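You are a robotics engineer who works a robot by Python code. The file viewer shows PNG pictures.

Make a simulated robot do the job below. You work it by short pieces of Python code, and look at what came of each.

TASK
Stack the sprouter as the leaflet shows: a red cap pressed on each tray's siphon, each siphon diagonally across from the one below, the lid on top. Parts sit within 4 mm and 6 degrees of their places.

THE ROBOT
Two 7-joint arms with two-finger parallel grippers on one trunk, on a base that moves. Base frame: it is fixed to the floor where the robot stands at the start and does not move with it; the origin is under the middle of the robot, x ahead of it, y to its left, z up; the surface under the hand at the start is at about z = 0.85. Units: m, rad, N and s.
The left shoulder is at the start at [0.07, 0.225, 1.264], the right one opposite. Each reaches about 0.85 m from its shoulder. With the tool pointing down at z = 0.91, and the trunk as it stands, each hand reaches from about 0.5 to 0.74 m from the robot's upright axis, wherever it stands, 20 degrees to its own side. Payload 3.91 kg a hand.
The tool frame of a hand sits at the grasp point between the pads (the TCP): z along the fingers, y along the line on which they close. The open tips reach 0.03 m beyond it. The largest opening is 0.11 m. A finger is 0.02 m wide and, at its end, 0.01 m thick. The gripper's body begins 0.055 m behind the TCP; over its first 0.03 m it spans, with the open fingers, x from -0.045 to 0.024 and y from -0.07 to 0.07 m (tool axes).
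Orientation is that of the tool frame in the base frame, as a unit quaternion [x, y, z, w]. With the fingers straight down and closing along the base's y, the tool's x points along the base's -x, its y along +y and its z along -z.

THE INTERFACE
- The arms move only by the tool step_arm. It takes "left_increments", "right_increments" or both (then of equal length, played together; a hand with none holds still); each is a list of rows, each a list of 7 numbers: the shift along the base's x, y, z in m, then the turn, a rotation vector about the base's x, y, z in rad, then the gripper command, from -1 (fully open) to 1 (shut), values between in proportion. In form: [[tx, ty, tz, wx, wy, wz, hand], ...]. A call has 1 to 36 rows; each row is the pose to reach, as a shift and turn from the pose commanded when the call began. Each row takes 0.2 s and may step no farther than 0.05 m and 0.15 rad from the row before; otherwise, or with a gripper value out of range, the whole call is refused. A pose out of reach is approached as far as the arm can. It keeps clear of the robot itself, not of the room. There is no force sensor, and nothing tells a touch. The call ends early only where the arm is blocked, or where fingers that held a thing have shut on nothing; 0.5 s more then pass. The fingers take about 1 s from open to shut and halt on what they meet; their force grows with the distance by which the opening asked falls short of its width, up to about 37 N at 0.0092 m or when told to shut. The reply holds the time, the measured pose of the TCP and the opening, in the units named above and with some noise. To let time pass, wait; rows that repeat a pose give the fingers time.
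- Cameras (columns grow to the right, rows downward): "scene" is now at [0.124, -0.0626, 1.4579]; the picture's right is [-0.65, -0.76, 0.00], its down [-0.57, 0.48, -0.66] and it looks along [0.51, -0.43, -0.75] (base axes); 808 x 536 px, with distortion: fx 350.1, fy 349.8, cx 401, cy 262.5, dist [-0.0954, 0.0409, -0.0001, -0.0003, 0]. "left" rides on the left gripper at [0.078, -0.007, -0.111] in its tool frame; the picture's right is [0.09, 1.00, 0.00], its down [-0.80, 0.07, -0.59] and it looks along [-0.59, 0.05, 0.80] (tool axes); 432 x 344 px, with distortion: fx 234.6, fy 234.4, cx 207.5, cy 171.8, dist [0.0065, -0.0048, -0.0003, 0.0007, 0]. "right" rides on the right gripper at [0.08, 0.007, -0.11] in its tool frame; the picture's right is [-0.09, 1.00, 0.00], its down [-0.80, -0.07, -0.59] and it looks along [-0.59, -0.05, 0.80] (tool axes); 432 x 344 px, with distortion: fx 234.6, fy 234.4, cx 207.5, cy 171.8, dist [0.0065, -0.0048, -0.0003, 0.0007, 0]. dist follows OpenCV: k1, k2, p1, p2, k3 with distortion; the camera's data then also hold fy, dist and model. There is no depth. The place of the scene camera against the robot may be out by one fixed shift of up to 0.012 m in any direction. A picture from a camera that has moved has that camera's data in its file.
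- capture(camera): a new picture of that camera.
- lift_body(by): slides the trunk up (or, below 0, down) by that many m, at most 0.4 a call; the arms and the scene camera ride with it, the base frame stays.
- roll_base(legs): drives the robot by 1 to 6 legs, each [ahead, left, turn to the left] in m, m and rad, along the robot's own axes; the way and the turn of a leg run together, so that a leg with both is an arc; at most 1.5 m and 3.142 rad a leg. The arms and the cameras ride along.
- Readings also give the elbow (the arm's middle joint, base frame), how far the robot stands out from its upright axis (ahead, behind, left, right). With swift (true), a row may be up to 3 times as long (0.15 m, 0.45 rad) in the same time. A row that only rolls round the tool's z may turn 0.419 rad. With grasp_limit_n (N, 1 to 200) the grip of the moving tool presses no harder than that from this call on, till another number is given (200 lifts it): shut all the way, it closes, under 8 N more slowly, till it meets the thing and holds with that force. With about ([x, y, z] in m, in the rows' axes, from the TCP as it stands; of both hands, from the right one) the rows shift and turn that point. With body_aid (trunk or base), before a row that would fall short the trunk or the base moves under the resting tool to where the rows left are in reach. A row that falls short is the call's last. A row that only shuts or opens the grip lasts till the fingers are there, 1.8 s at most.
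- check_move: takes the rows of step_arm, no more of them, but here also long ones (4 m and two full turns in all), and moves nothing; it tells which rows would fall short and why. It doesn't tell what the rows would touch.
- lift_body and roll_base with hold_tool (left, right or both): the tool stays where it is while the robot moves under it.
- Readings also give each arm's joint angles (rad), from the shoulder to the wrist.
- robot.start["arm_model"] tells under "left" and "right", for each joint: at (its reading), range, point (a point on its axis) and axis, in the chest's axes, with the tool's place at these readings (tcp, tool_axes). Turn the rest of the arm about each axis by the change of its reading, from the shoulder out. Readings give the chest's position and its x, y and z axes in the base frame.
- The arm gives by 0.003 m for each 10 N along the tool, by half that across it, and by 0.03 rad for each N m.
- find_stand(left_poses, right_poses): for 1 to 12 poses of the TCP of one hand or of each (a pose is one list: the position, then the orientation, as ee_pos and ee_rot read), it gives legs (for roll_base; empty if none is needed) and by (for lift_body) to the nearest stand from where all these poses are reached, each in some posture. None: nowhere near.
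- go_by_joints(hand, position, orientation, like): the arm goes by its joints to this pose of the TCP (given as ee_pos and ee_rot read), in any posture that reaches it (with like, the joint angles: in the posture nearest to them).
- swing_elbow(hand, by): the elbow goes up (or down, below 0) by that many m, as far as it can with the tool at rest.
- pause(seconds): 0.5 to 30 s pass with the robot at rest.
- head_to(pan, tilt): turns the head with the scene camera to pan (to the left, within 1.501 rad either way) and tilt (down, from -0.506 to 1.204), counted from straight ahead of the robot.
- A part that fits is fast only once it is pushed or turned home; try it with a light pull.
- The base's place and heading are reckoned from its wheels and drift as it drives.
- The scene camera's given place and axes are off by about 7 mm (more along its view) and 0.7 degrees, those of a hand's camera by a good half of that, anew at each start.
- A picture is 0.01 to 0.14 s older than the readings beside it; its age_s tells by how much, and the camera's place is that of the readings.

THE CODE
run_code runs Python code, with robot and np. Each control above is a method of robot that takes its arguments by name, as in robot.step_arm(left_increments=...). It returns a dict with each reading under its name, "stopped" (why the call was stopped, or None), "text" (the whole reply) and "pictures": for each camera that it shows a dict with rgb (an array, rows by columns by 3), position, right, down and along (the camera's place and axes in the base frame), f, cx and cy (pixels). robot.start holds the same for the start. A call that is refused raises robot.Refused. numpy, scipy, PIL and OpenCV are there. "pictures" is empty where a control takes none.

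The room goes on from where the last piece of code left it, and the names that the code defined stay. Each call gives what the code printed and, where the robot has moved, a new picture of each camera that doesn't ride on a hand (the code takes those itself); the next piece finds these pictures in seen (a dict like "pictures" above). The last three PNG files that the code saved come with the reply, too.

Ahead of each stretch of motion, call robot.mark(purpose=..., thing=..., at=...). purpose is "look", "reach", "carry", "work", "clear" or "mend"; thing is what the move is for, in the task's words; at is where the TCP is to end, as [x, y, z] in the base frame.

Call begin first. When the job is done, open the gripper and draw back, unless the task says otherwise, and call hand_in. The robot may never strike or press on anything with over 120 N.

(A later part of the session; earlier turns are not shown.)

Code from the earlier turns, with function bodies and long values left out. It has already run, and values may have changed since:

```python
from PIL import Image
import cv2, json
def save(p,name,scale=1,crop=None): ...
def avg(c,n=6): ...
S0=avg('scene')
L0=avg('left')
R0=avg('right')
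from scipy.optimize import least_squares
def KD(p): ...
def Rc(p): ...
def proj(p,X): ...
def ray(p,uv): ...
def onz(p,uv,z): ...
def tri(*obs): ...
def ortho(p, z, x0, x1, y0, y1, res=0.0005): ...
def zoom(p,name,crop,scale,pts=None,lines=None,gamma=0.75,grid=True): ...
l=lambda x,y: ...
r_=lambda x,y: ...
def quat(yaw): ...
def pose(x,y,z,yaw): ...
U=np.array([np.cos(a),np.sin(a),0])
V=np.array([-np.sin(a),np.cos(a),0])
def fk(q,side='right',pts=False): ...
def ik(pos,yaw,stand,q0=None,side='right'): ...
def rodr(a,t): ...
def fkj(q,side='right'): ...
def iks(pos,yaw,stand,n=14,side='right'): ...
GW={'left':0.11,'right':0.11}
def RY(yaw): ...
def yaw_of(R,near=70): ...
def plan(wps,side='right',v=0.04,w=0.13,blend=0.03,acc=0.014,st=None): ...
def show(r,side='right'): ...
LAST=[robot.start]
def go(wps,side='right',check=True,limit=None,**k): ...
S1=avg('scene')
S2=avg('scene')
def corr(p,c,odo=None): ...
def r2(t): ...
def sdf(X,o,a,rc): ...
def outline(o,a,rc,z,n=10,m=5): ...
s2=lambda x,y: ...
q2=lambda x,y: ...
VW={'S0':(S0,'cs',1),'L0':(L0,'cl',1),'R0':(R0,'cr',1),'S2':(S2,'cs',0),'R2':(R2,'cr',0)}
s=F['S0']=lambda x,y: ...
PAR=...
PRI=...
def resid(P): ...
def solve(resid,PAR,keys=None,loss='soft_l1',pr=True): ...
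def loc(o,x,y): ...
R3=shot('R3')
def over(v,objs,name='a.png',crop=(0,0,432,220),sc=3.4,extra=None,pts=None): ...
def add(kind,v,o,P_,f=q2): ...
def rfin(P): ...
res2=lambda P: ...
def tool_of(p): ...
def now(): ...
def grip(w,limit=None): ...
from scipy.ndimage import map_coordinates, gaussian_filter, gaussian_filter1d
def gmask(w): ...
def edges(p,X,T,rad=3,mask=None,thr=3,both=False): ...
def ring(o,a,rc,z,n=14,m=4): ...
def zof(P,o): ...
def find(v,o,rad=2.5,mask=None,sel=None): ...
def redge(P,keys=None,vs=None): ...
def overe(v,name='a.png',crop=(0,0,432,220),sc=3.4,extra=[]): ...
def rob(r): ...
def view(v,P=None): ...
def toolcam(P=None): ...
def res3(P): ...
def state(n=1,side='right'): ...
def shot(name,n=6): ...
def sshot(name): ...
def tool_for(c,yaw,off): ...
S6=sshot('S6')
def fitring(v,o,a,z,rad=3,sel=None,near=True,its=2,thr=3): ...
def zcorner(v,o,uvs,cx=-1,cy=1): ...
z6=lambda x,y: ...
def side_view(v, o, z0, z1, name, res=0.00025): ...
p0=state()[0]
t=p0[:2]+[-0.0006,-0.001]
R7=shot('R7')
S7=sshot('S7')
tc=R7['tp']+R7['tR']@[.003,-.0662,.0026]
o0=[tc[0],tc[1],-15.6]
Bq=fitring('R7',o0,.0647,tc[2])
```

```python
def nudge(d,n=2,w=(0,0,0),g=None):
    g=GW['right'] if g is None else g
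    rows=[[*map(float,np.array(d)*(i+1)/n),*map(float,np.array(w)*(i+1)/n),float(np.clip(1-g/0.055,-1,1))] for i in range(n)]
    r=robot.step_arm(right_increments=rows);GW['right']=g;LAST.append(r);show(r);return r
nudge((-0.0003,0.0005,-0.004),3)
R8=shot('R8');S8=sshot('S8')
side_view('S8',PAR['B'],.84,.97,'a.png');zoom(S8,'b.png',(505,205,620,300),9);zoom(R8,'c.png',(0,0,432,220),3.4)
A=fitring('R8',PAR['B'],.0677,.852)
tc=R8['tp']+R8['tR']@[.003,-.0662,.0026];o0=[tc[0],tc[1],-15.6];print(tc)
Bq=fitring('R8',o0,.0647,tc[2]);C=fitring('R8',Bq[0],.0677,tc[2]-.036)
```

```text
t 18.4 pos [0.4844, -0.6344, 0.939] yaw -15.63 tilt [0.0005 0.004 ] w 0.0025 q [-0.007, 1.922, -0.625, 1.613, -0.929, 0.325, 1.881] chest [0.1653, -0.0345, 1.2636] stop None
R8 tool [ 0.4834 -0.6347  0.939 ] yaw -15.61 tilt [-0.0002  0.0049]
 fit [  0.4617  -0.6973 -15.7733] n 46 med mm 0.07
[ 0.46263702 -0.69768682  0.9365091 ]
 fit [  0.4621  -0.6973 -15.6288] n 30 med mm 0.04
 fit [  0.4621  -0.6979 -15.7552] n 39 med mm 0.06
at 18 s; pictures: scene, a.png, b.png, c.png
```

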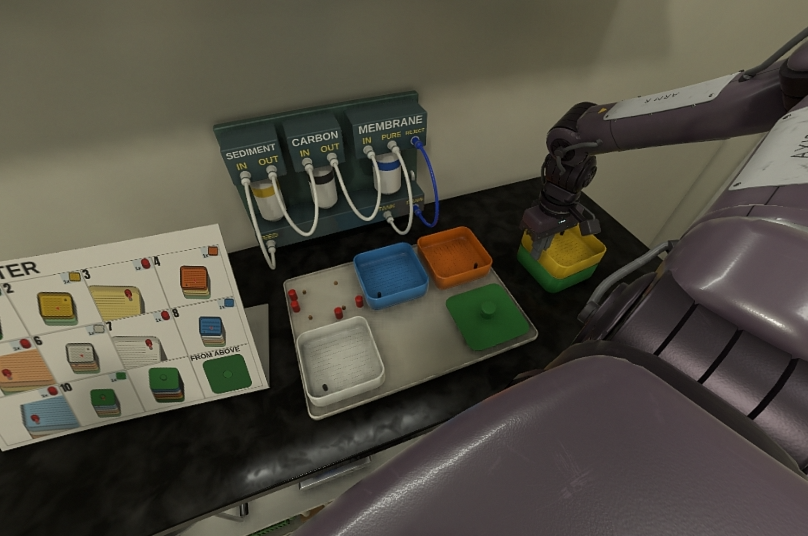

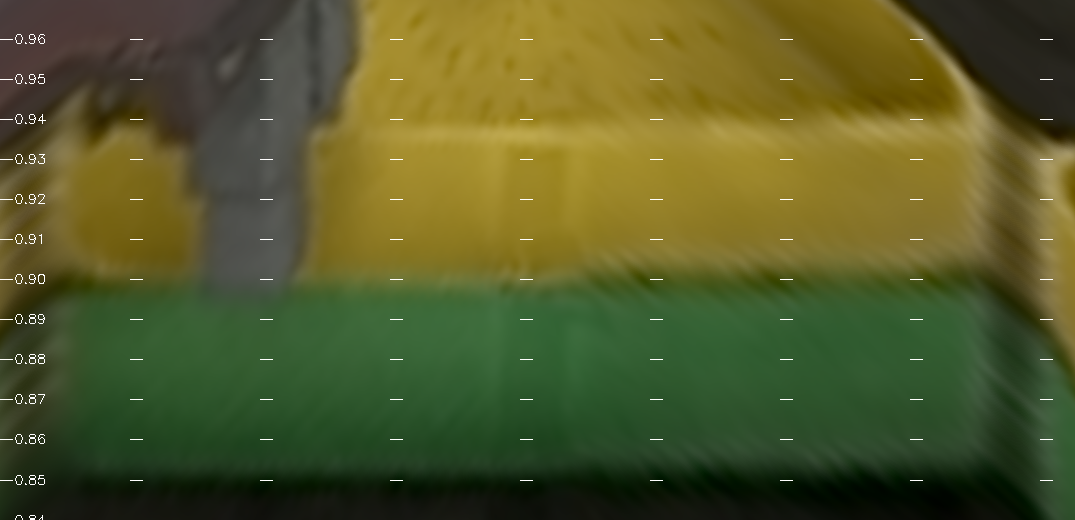

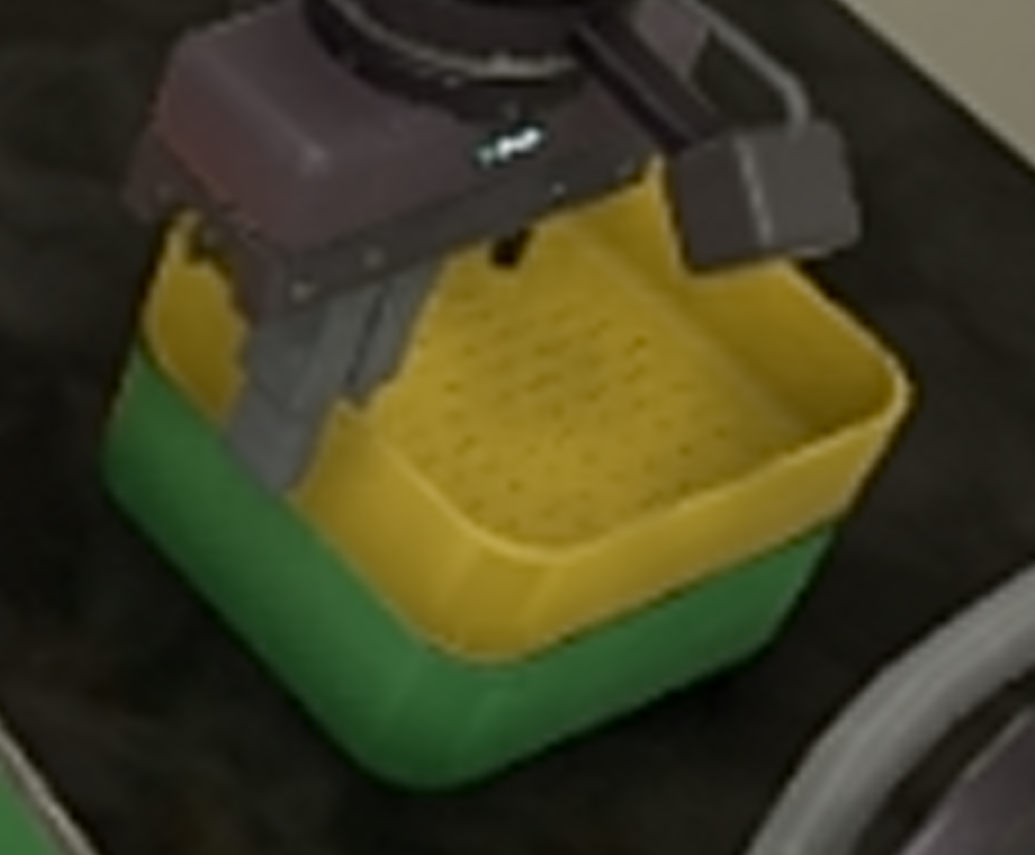

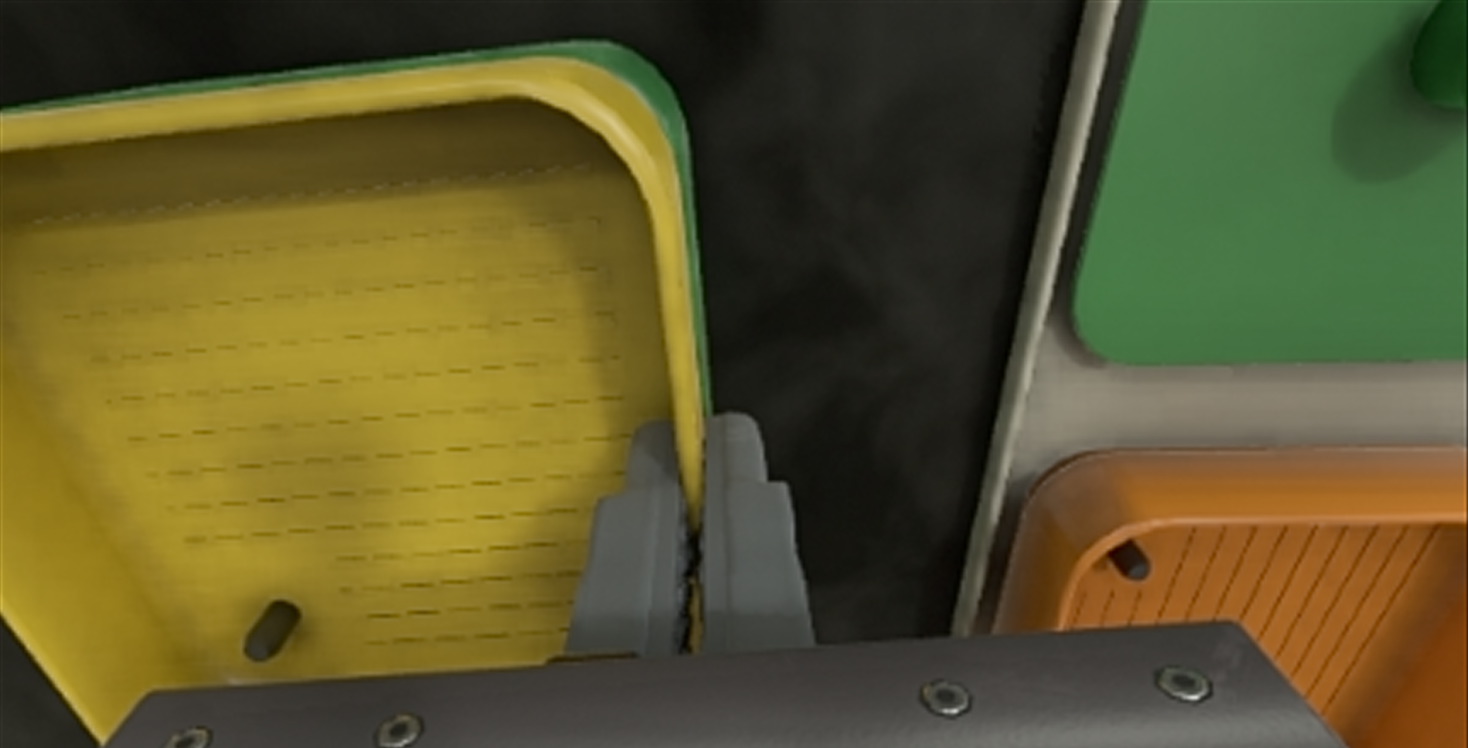

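```python
def prof(v,o,side,t0,t1,z0,z1,a=.0677):
    p=view(v);zs=np.arange(z0,z1,.0002);ts=np.linspace(t0,t1,120)
    Q=np.c_[np.full(120,a),ts]@r2(o[2]+side).T+o[:2]
    G=np.concatenate([np.repeat(Q[None],len(zs),0),np.repeat(zs[:,None,None],120,1)],2);uv=proj(p,G.reshape(-1,3))
    n=r2(o[2]+side)@[1,0];sl=((p['position'][:2]-Q[60])@n)/(p['position'][2]-(z0+z1)/2)
    return zs,np.stack([map_coordinates(p['rgb'][...,c],[uv[:,1],uv[:,0]],order=3).reshape(len(zs),-1).mean(1) for c in range(3)],1),sl
def plotp(items,name):
    H=170;im=np.full((H*len(items),1300,3),255,np.uint8)
    for k,(lab,(zs,c,sl)) in enumerate(items):
        x=((zs-zs[0])/(zs[-1]-zs[0])*1299);m=c.max()
        for z in np.arange(np.ceil(zs[0]*200)/200,zs[-1],.005):
            xx=int(np.interp(z,zs,x));cv2.line(im,(xx,k*H),(xx,k*H+H),(210,210,210));cv2.putText(im,'%d'%round(z*1000),(xx+1,k*H+H-3),0,.38,(0,0,0))
        im[k*H:k*H+25]=cv2.resize(((c/m)**.7*255).clip(0,255).astype(np.uint8)[None],(1300,25))
        for y,col in((c[:,0],(255,0,0)),(c[:,1],(0,160,0)),(c[:,2],(0,0,255)),(c@[.299,.587,.114],(0,0,0))):
            cv2.polylines(im,[np.c_[x,k*H+H-12-y/m*(H-40)].astype(np.int32)],False,col,1,cv2.LINE_AA)
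        cv2.putText(im,lab+' slope %.2f'%sl,(5,k*H+40),0,.5,(0,0,0))
    Image.fromarray(im).save(name)
B=PAR['B']
plotp([(v+' left',prof(v,B,90,.025,.046,.84,.96)) for v in('S2','S6','S7')]+[(v+' front',prof(v,B,180,-.04,.04,.84,.96)) for v in('S2','S6','S7')],'a.png')
plotp([('R7 O front',prof('R7',PAR['O'],180,-.01,.04,.845,.905)),('R6 O right',prof('R6',PAR['O'],270,-.046,-.02,.845,.905)),('R3 U front',prof('R3',PAR['U'],180,-.045,-.03,.845,.905)),('R0 O front',prof('R0',PAR['O'],180,-.02,.04,.845,.905)),('R0 Y front',prof('R0',PAR['Y'],180,.01,.045,.845,.905)),('R2 W right',prof('R2',PAR['W'],270,-.04,.03,.845,.905))],'b.png')
```

```text
code28:14: RuntimeWarning: invalid value encountered in power
  im[k*H:k*H+25]=cv2.resize(((c/m)**.7*255).clip(0,255).astype(np.uint8)[None],(1300,25))
code28:14: RuntimeWarning: invalid value encountered in cast
  im[k*H:k*H+25]=cv2.resize(((c/m)**.7*255).clip(0,255).astype(np.uint8)[None],(1300,25))
at 18 s; pictures: a.png, b.png
```

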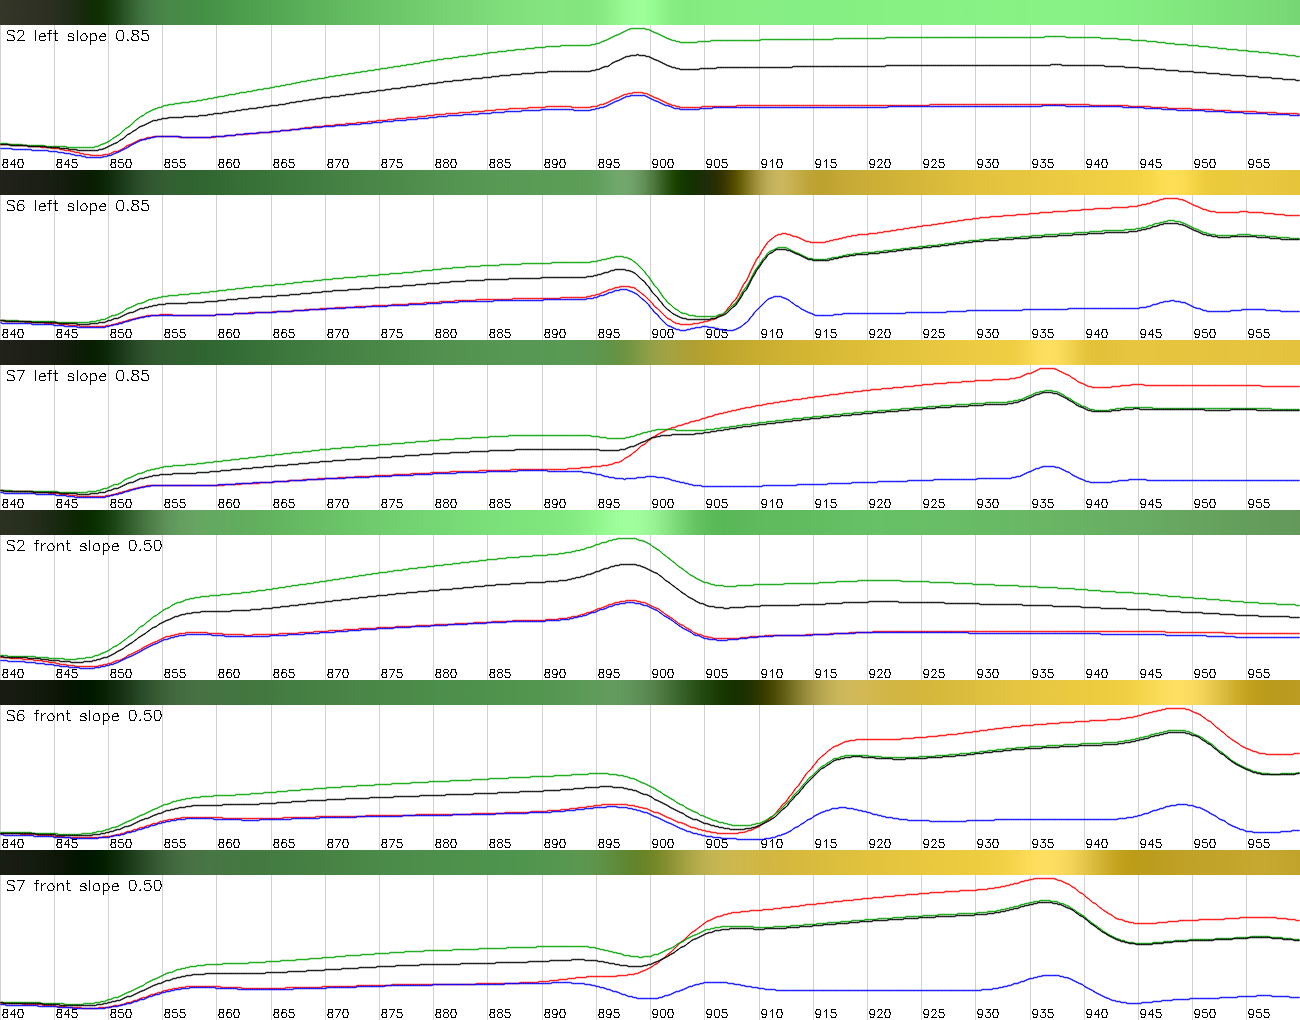

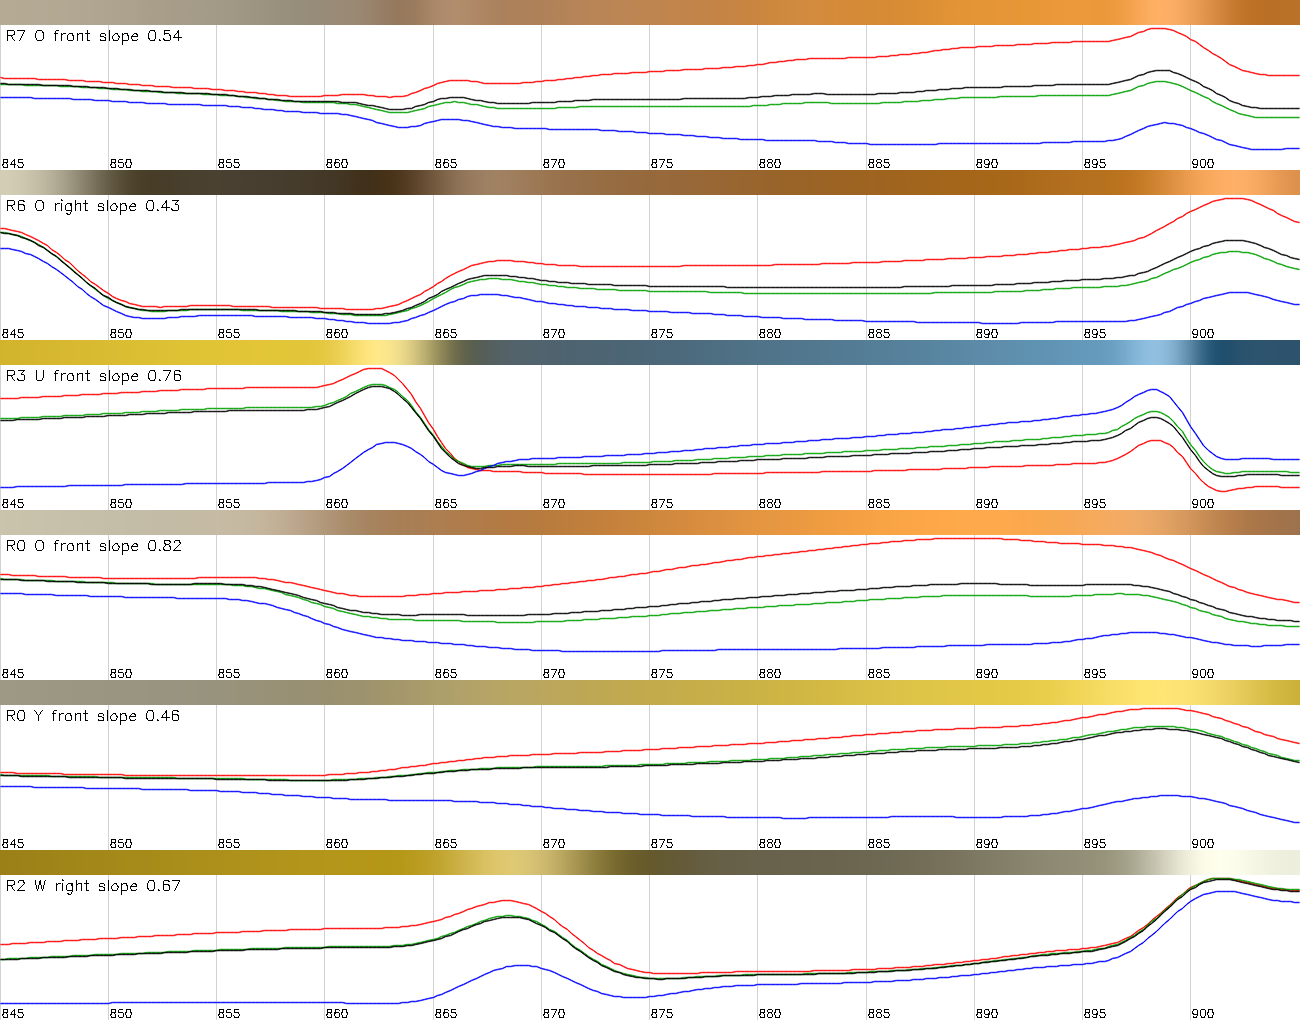

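```python
R8b=avg('right',16)
def montage(items,name,cols=2):
    ims=[]
    for p,crop,sc in items: zoom(p,'tmp.png',crop,sc,gamma=.7);ims.append(Image.open('tmp.png').copy())
    w=max(i.width for i in ims);h=max(i.height for i in ims);M=Image.new('RGB',(w*cols,h*((len(ims)+cols-1)//cols)))
    for k,i in enumerate(ims):M.paste(i,(k%cols*w,k//cols*h))
    import os;os.remove('tmp.png');M.save(name)
montage([(R8b,(280,122,350,177),10),(R0,(160,170,230,205),10),(S0,(385,210,455,255),10),(S6,(360,275,430,320),10)],'a.png')
montage([(S1,(10,270,80,320),10),(S1,(30,310,100,360),10),(S2,(135,360,205,410),10),(S2,(10,395,80,445),10)],'b.png')
montage([(L0,(0,100,70,160),10),(S6,(505,215,575,275),10),(S6,(550,240,620,300),10),(L0,(225,165,295,225),10)],'c.png')
```

```text
at 18 s; pictures: a.png, b.png, c.png
```

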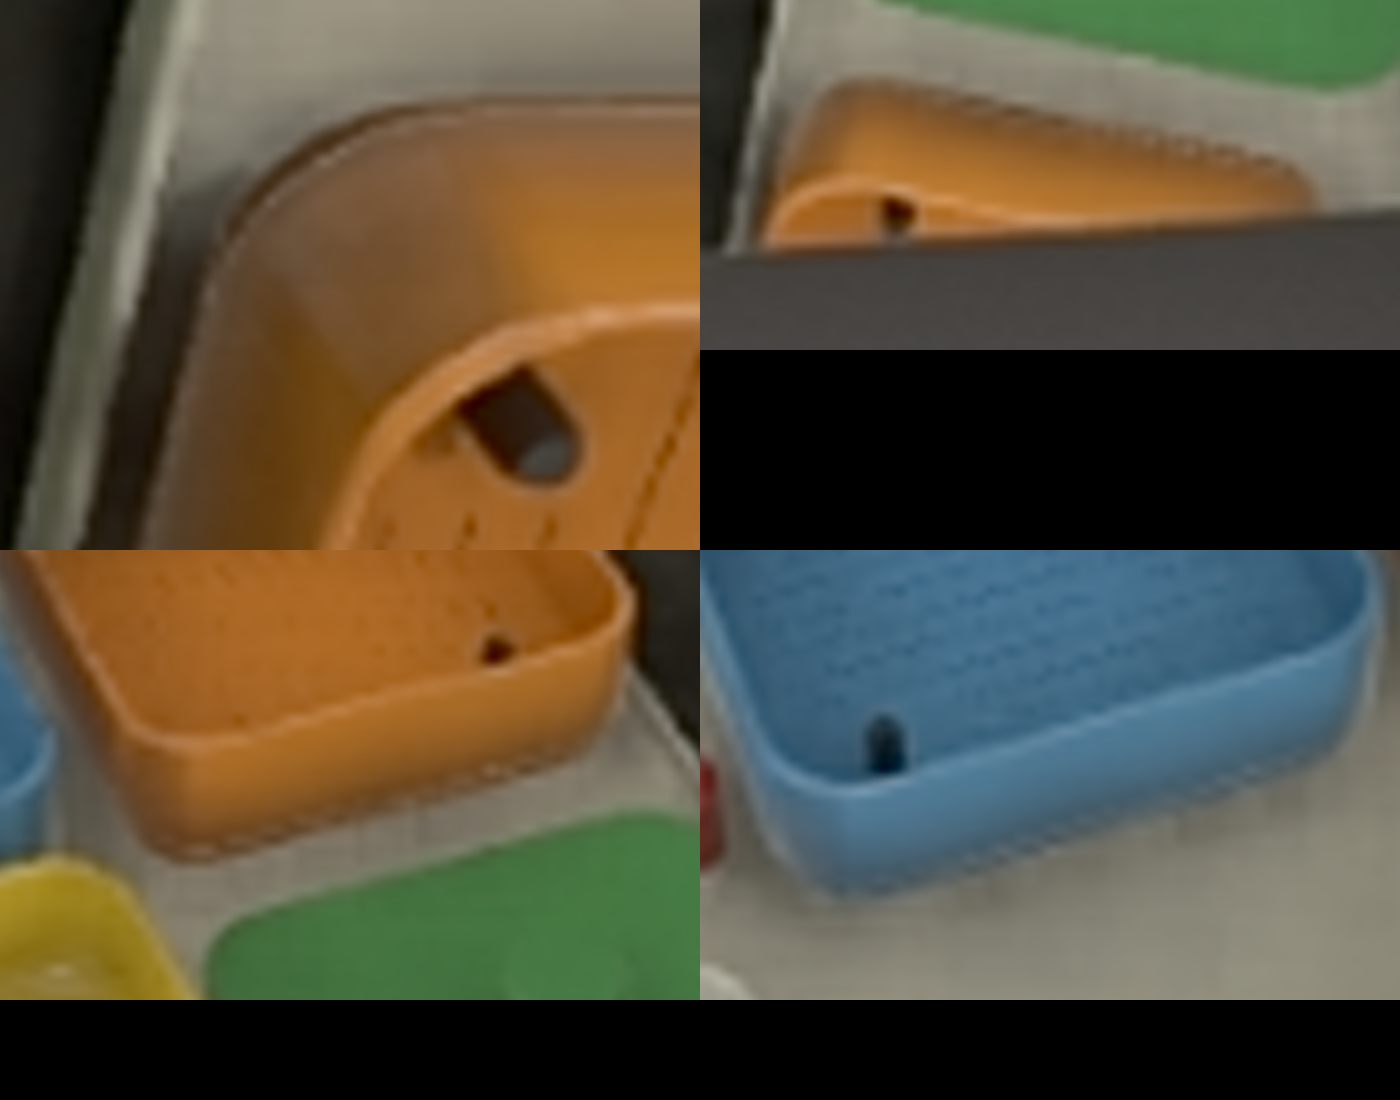

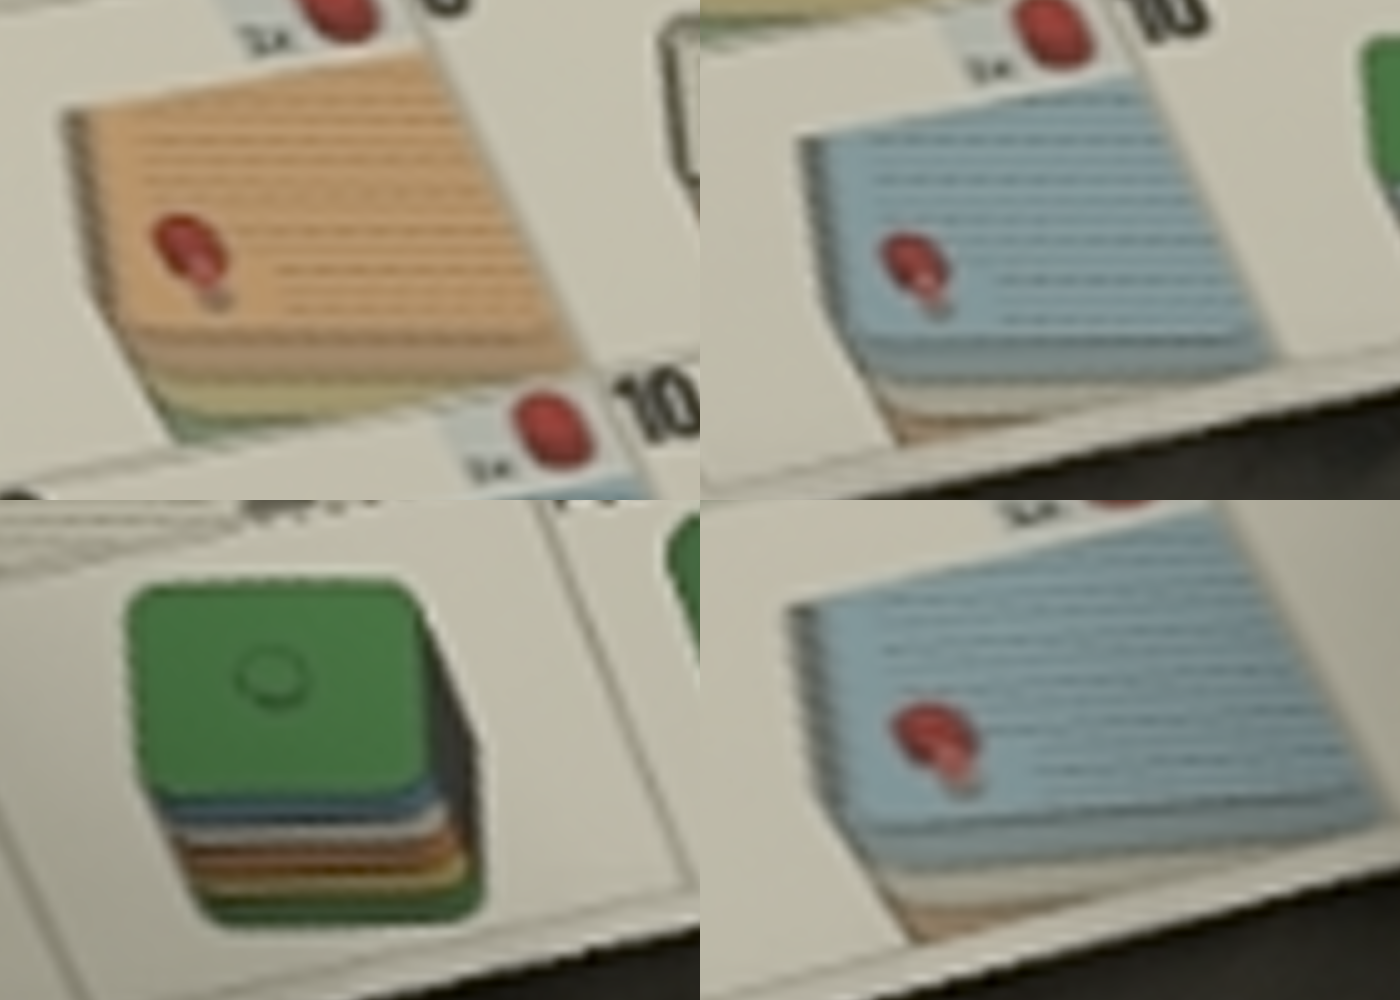

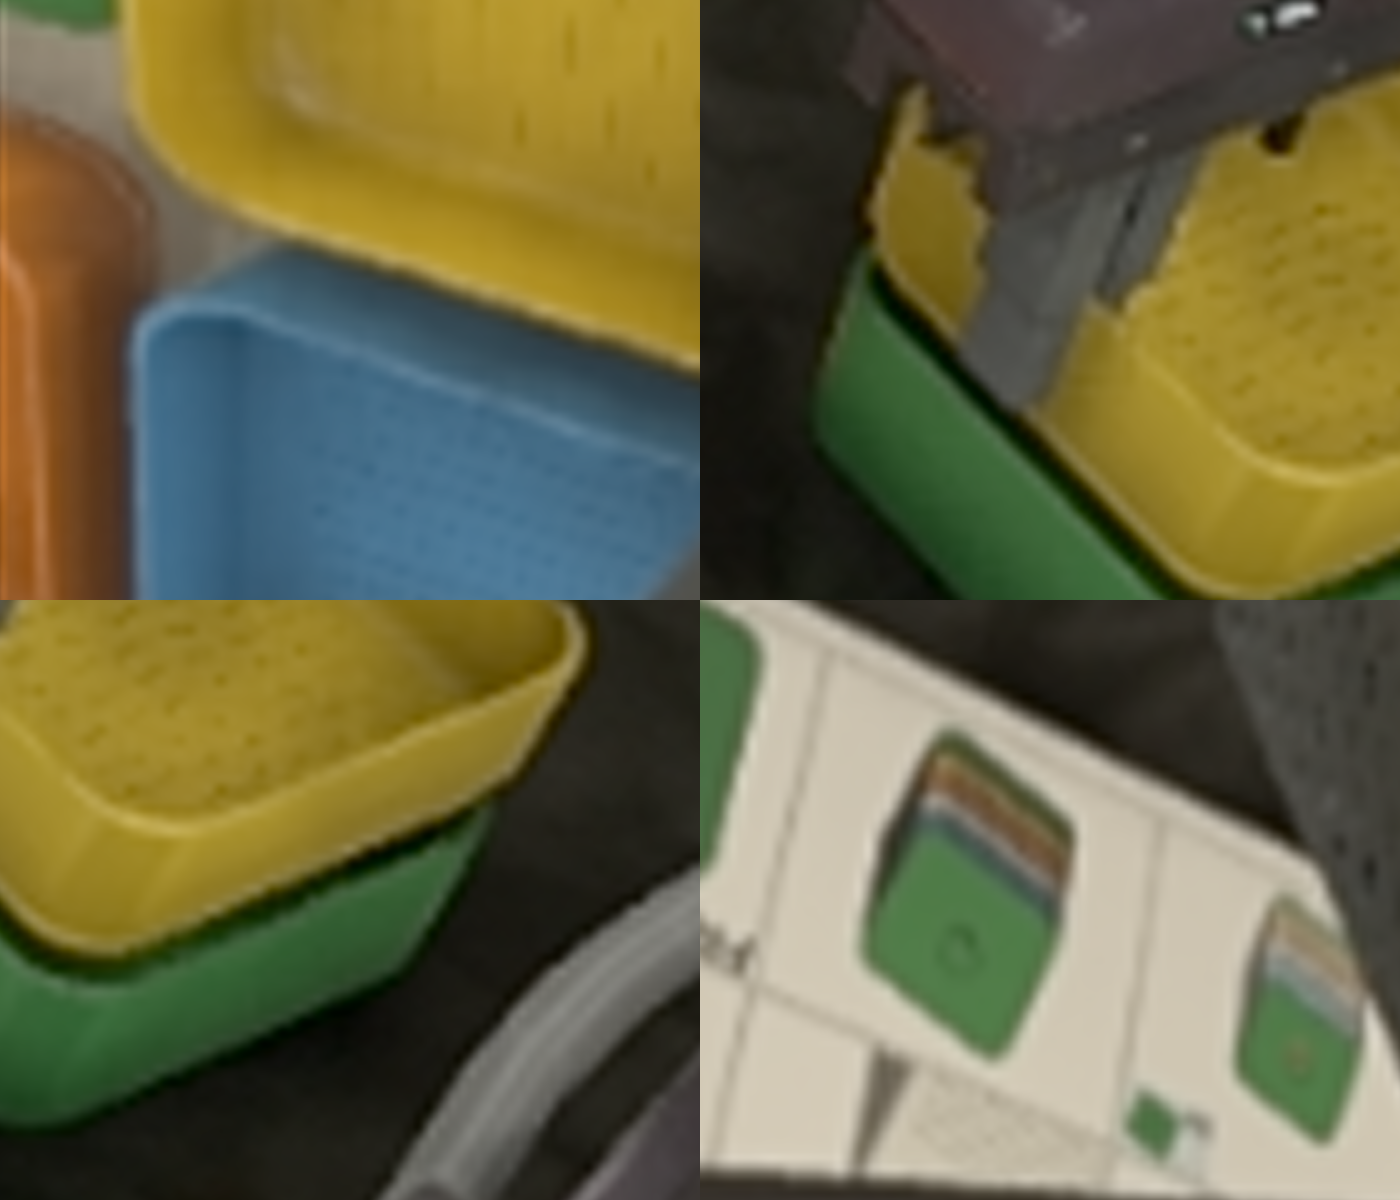

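```python
def lprof(p,A,Bp,d,L=20):
    A=np.array(A);Bp=np.array(Bp);ss=np.arange(-5,L,.05);ts=np.linspace(0,1,60)
    G=A+ts[None,:,None]*(Bp-A)+ss[:,None,None]*np.array(d)
    return ss/200,np.stack([map_coordinates(p['rgb'][...,c],[G[...,1],G[...,0]],order=3).mean(1) for c in range(3)],1).clip(0),0
f=lambda x,y:[135+x/10,360+(y-500)/10]
plotp([('S2 (5 = 1px)',lprof(S2,f(190,799),f(380,794),[.46,1],16)),('S6',lprof(S6,f(190,799),f(380,794),[.46,1],16))],'a.png')
```

```text
at 18 s; pictures: a.png
```

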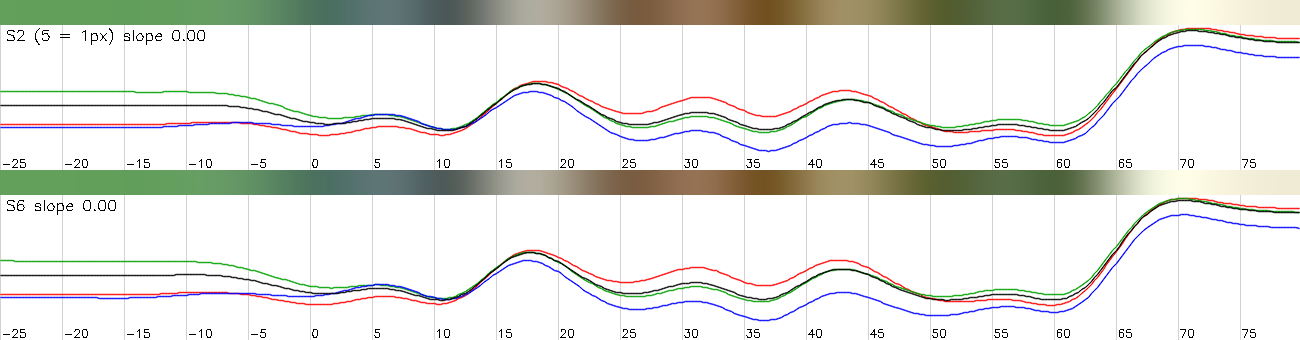

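```python
VW['S1']=(S1,'cs',1)
montage([(S6,(280,275,315,320),14),(S1,(258,225,293,270),14),(L0,(125,170,160,215),14),(S6,(330,283,365,328),14),(S1,(303,232,338,277),14),(R3,(40,165,75,210),14)],'a.png',3)
v1,v6=view('S1'),view('S6')
for nm,a_,b_ in [('top',(918/4.5,150+90/4.5),s2(129,85)),('front',(1117/4.5,150+757/4.5),s2(312,659)),('back',(1130/4.5,150+466/4.5),s2(306,362)),('hose0',(1150/4.5,150+316/4.5),s2(324,240)),('hose1',(281,188.5),s2(442,124)),('hose3',(368,192.5),s2(780,118))]:
    X,e=tri((v1,np.array(a_)),(view('S2'),b_));print(nm,X.round(4),'uv',(X@U).round(4),(X@V).round(4),e)
print(onz(view('S2'),[s2(312,659),s2(306,362)],.851))
```

```text
top [ 0.7517 -0.1213  1.1176] uv 0.7511 0.1248 [array([ 0., -0.]), array([-0.,  0.])]
front [ 0.6227 -0.0568  0.849 ] uv 0.6083 0.1447 [array([ 0.3, -0.1]), array([-0.3,  0.1])]
back [ 0.8004 -0.1412  0.8468] uv 0.8036 0.1215 [array([-0.1,  0. ]), array([ 0.1, -0. ])]
hose0 [ 0.8007 -0.1812  0.9311] uv 0.8167 0.0836 [array([-0.4,  0.1]), array([ 0.4, -0.1])]
hose1 [ 0.748  -0.2483  1.0172] uv 0.7881 0.0033 [array([ 0.6, -0.3]), array([-0.7,  0.4])]
hose3 [ 0.6925 -0.4328  0.9463] uv 0.7944 -0.1893 [array([ 0.5, -0.5]), array([-0.6,  0.5])]
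[[ 0.62137888 -0.05750291  0.851     ]
 [ 0.79685264 -0.14061546  0.851     ]]
at 18 s; pictures: a.png
```

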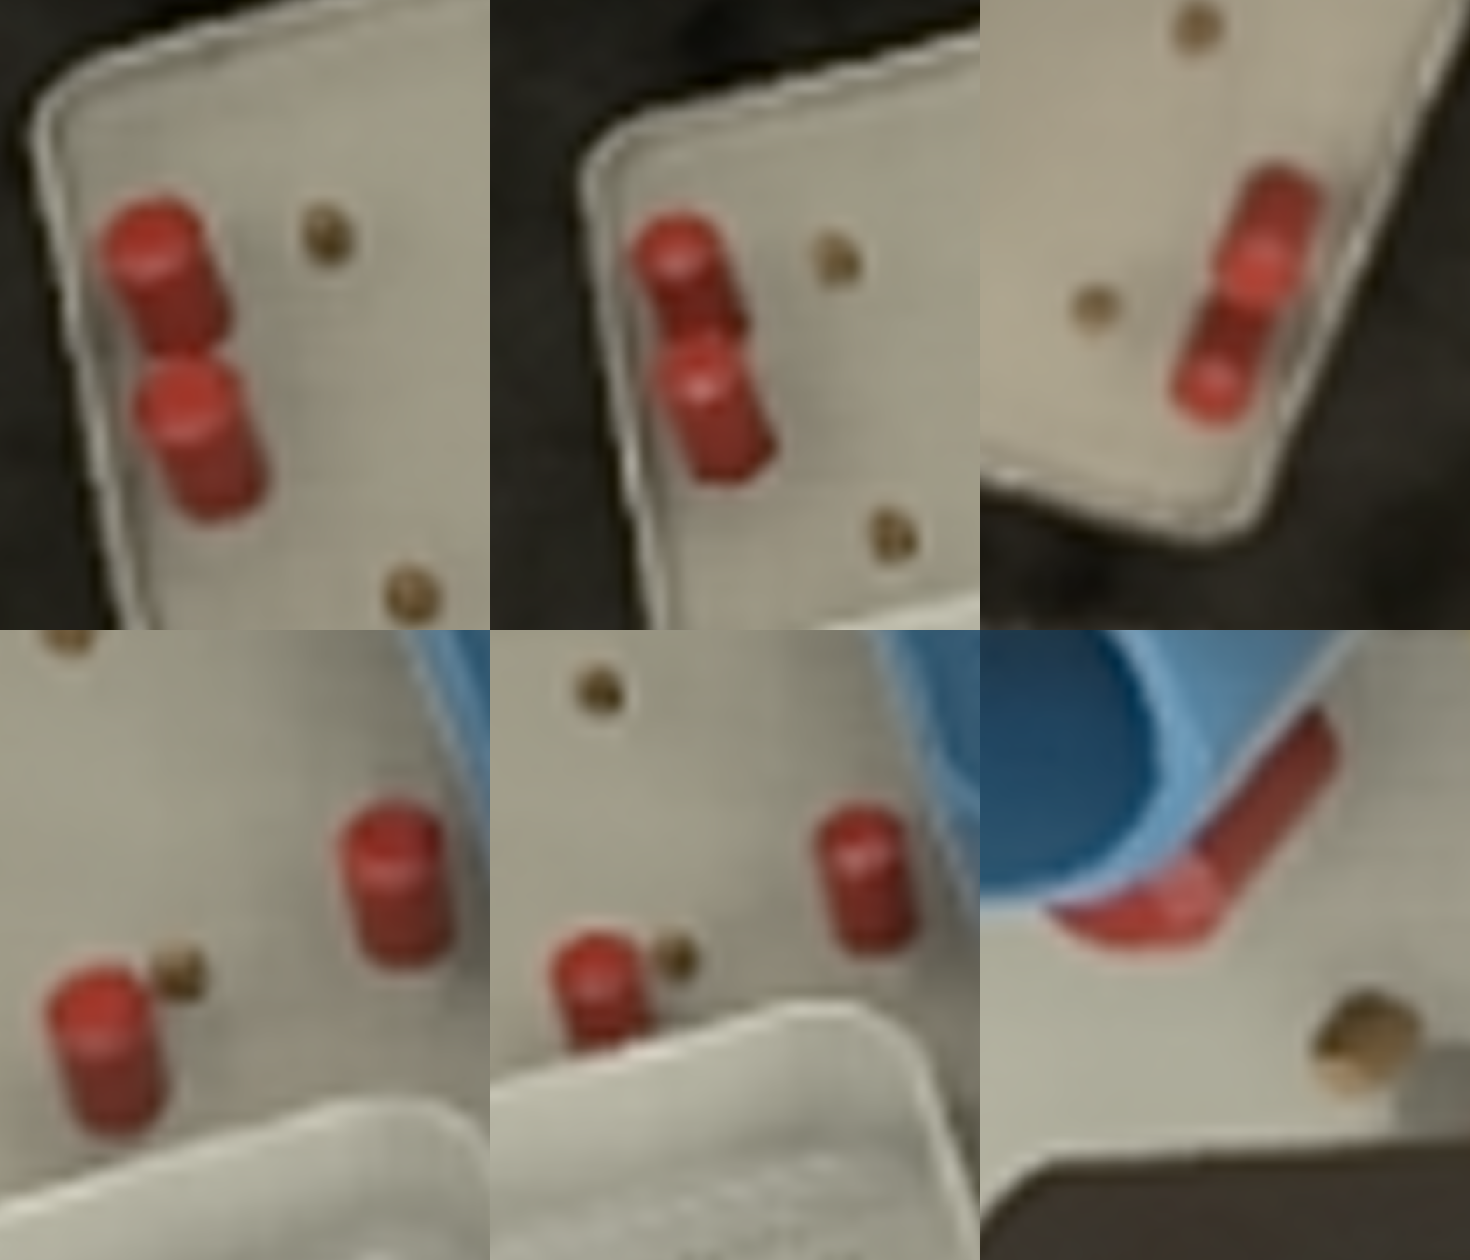

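```python
m=lambda x,y,c0,k:np.array([c0[0]+(x-490*(k%3))/14,c0[1]+(y-630*(k//3))/14])
vL=view('L0')
tops={'c2':[(v6,m(153,243,(280,275),0)),(v1,m(677,250,(258,225),1)),(vL,m(1212,388,(125,170),2))],'c1':[(v6,m(187,402,(280,275),0)),(v1,m(703,374,(258,225),1)),(vL,m(1259,268,(125,170),2))],
'c3':[(v6,m(100,1015,(330,283),3)),(v1,m(598,972,(303,232),4))],'c4':[(v6,m(391,848,(330,283),3)),(v1,m(860,843,(303,232),4))]}
bots={'c1':m(217,478,(280,275),0),'c3':m(115,1090,(330,283),3),'c4':m(403,925,(330,283),3),'c2':m(183,322,(280,275),0)}
CAP={}
for k,o in tops.items():
    X,e=tri(*o);b=onz(v6,bots[k],.855)[0];t=onz(v6,o[0][1],.875)[0];CAP[k]=t;print(k,X.round(4),b.round(4),t.round(4),(t@U).round(4),(t@V).round(4),'dia',(103/14/350*((t-v6['position'])@v6['along'])).round(4),'to U,W',sdf(t[None],PAR['U'],.0677,.0215).round(3),sdf(t[None],PAR['W'],.0677,.0215).round(3))
for k,o in(('ys','Y'),('os','O'),('ws','W')):print(k,((PAR[k][:2]-PAR[o][:2])@r2(PAR[o][2])).round(4))
zoom(S1,'a.png',(210,100,410,235),7);zoom(S6,'b.png',(225,125,450,280),6.5)
```

```text
c2 [ 0.7693 -0.1905  0.8752] [ 0.7697 -0.1902  0.855 ] [ 0.7693 -0.1904  0.875 ] 0.7899 0.0649 dia 0.0154 to U,W [0.142] [0.121]
c1 [ 0.7428 -0.1811  0.8715] [ 0.7404 -0.1799  0.855 ] [ 0.7397 -0.18    0.875 ] 0.7585 0.0653 dia 0.015 to U,W [0.142] [0.089]
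c3 [ 0.669  -0.2407  0.8718] [ 0.6679 -0.2393  0.855 ] [ 0.6669 -0.2397  0.875 ] 0.7085 -0.0144 dia 0.0147 to U,W [0.061] [0.04]
c4 [ 0.6664 -0.2902  0.8712] [ 0.6645 -0.2887  0.855 ] [ 0.6638 -0.2887  0.875 ] 0.7212 -0.0619 dia 0.0151 to U,W [0.014] [0.057]
ys [0.0375 0.038 ]
os [-0.0402 -0.0386]
ws [-0.0385  0.0375]
at 18 s; pictures: a.png, b.png
```

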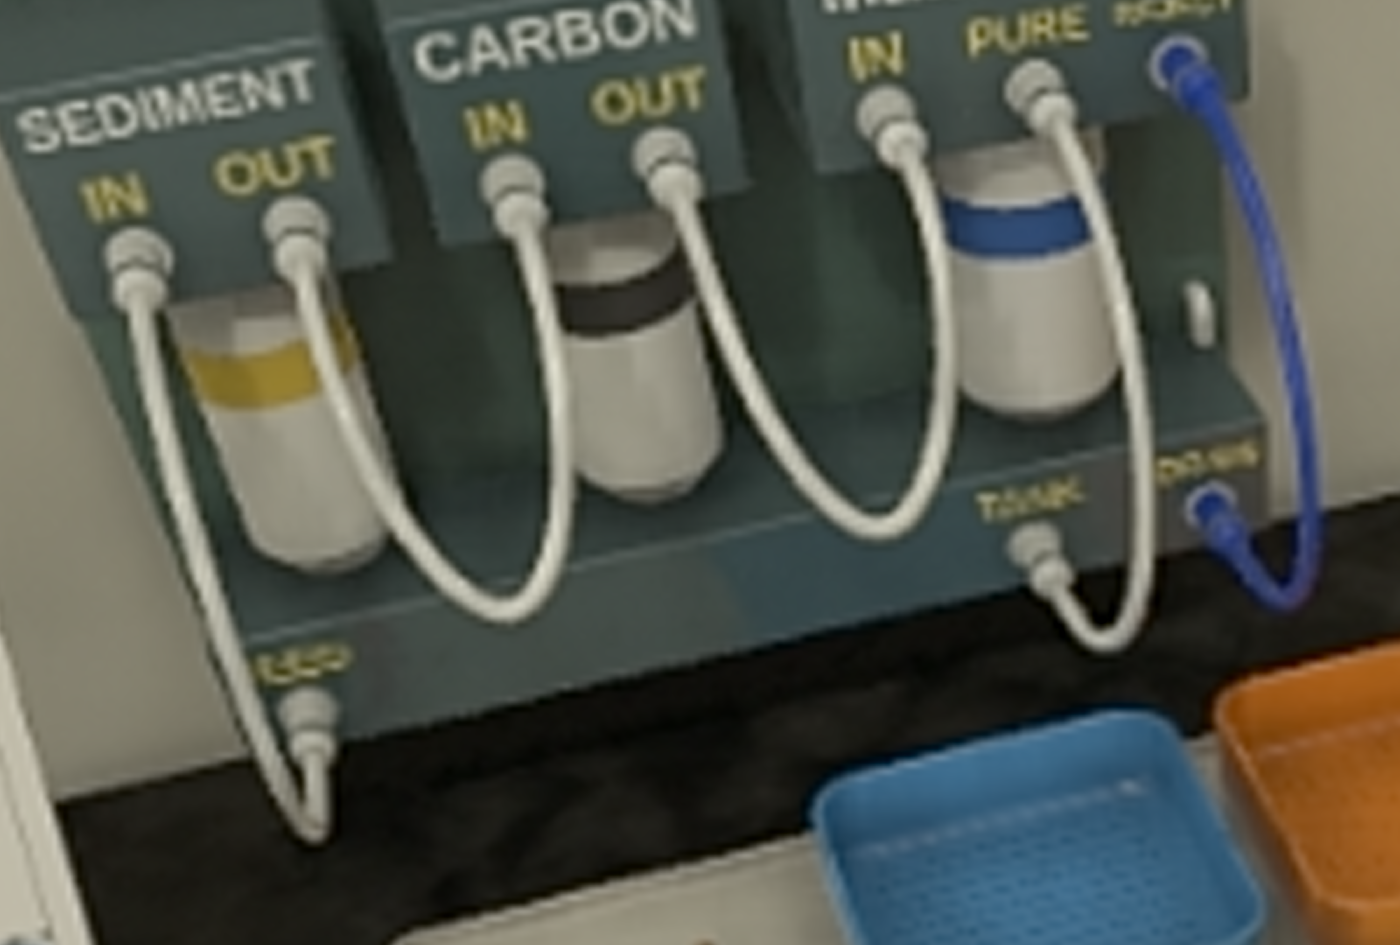

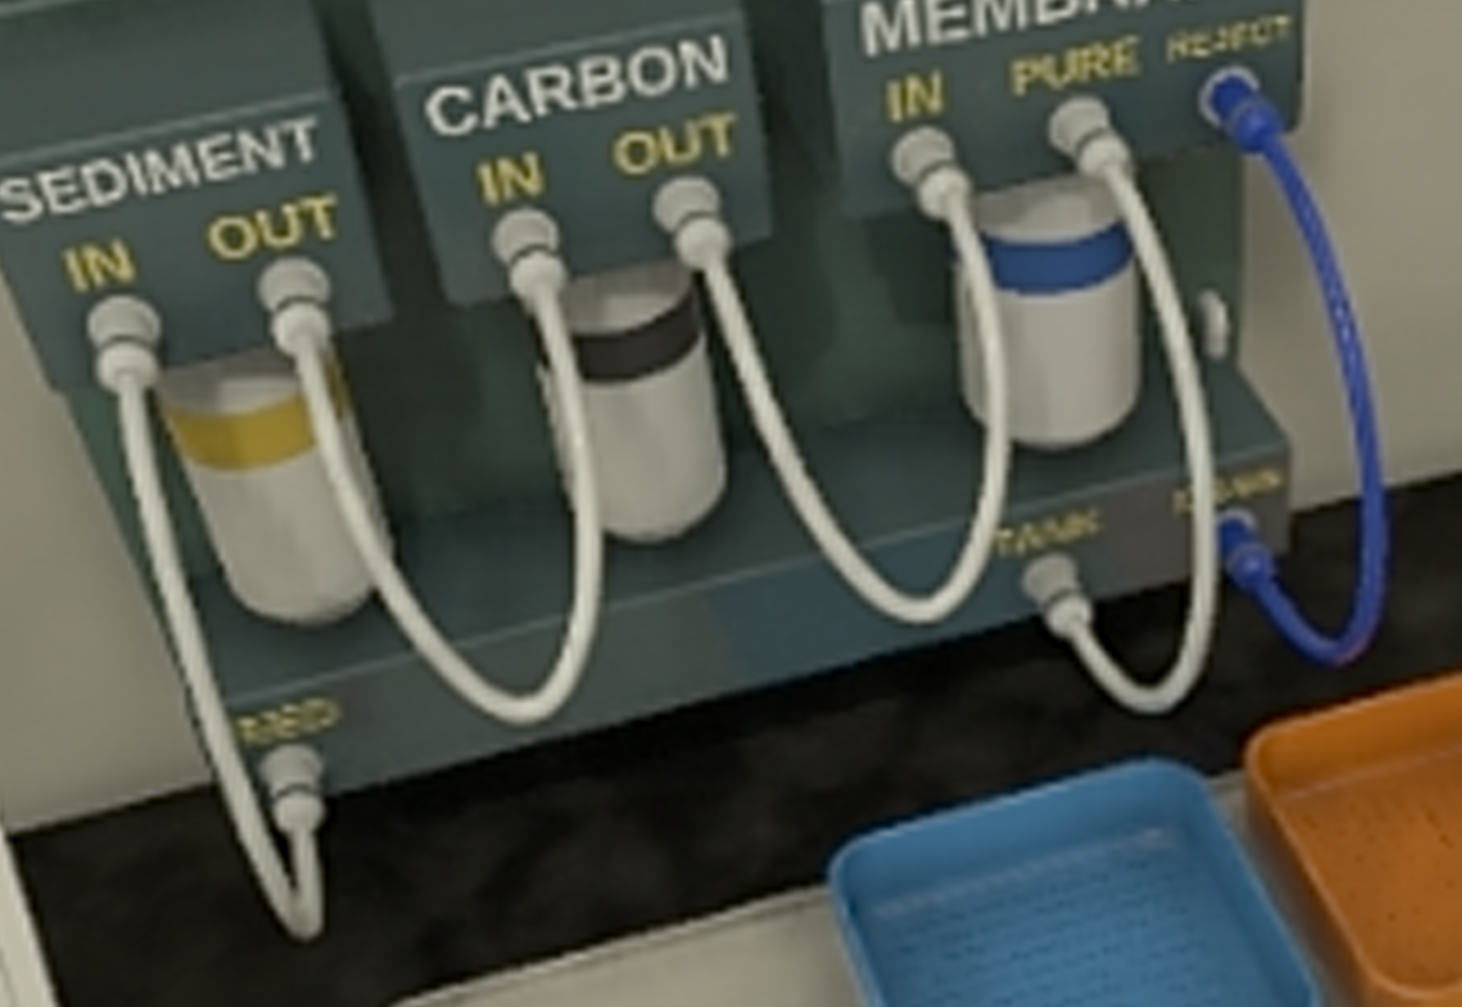

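```python
from scipy.interpolate import splprep,splev
h1=lambda P_:np.array(P_)/7+[210,100];h6=lambda P_:np.array(P_)/6.5+[225,125]
HS={'feed':([(140,295),(160,410),(200,560),(245,710),(285,800),(313,832),(318,790),(311,750)],[(129,375),(143,480),(180,630),(225,770),(275,890),(303,928),(307,860),(299,810)]),
'l1':([(300,258),(325,370),(375,480),(440,570),(505,610),(553,550),(560,420),(545,300),(521,218)],[(302,330),(325,440),(375,560),(450,665),(525,713),(580,650),(588,500),(567,370),(538,275)]),
'l2':([(675,185),(720,320),(790,450),(870,525),(930,480),(945,360),(935,230),(902,145)],[(703,240),(750,390),(830,530),(915,610),(980,560),(998,420),(985,280),(944,192)]),
'tank':([(1053,113),(1100,230),(1135,380),(1142,550),(1130,610),(1105,638),(1075,615),(1052,578)],[(1105,155),(1165,280),(1200,440),(1203,600),(1188,668),(1155,702),(1110,672),(1067,615)]),
'drain':([(1197,85),(1255,200),(1300,370),(1313,520),(1303,578),(1280,602),(1252,575),(1230,535)],[(1258,125),(1320,250),(1362,420),(1373,570),(1362,630),(1335,655),(1290,625),(1250,565)])}
def bez(C,n=200):
    t=np.linspace(0,1,n)[:,None];return (1-t)**3*C[0]+3*t*(1-t)**2*C[1]+3*t*t*(1-t)*C[2]+t**3*C[3]
HOSE={};UV=np.stack([U,V,[0,0,1]],1)
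for k,(a_,b_) in HS.items():
    A_,B_=h1(a_),h6(b_);e0=tri((v1,A_[0]),(v6,B_[0]))[0];e1=tri((v1,A_[-1]),(v6,B_[-1]))[0]
    def f(x):
        X=bez([e0,x[:3],x[3:],e1],600);return np.concatenate([np.linalg.norm(proj(p,X)[None]-Q[:,None],axis=2).min(1) for p,Q in((v1,A_),(v6,B_))]+[[(x[:3]-e0)@V*30,(x[3:]-e1)@V*30]])
    S=least_squares(f,np.r_[e0-.06*U-[0,0,.08],e1-.06*U-[0,0,.08]],diff_step=1e-4);HOSE[k]=bez([e0,S.x[:3],S.x[3:],e1],41)
    print(k,'err',S.fun[:-2].max().round(2),(HOSE[k][::5]@UV).round(3).tolist())
```

```text
feed err 1.03 [[0.871, 0.079, 1.102], [0.771, 0.076, 1.097], [0.734, 0.076, 1.066], [0.742, 0.078, 1.021], [0.78, 0.081, 0.97], [0.83, 0.084, 0.925], [0.876, 0.086, 0.894], [0.901, 0.086, 0.888], [0.888, 0.082, 0.918]]
l1 err 0.76 [[0.874, 0.031, 1.102], [0.849, 0.032, 1.067], [0.823, 0.027, 1.042], [0.801, 0.017, 1.028], [0.786, 0.004, 1.023], [0.782, -0.01, 1.028], [0.795, -0.022, 1.041], [0.829, -0.032, 1.064], [0.888, -0.037, 1.094]]
l2 err 0.9 [[0.879, -0.085, 1.098], [0.84, -0.091, 1.048], [0.81, -0.101, 1.023], [0.791, -0.114, 1.017], [0.784, -0.127, 1.025], [0.788, -0.139, 1.042], [0.805, -0.15, 1.063], [0.835, -0.157, 1.083], [0.879, -0.159, 1.097]]
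tank err 0.47 [[0.876, -0.209, 1.099], [0.829, -0.207, 1.087], [0.796, -0.205, 1.065], [0.776, -0.201, 1.036], [0.77, -0.198, 1.005], [0.777, -0.194, 0.974], [0.798, -0.192, 0.947], [0.833, -0.191, 0.927], [0.881, -0.192, 0.917]]
drain err 0.6 [[0.868, -0.256, 1.103], [0.828, -0.259, 1.08], [0.8, -0.26, 1.052], [0.784, -0.26, 1.021], [0.78, -0.26, 0.989], [0.787, -0.259, 0.96], [0.807, -0.259, 0.936], [0.838, -0.26, 0.921], [0.882, -0.263, 0.917]]
at 18 s; pictures: none, as the robot has not moved
```

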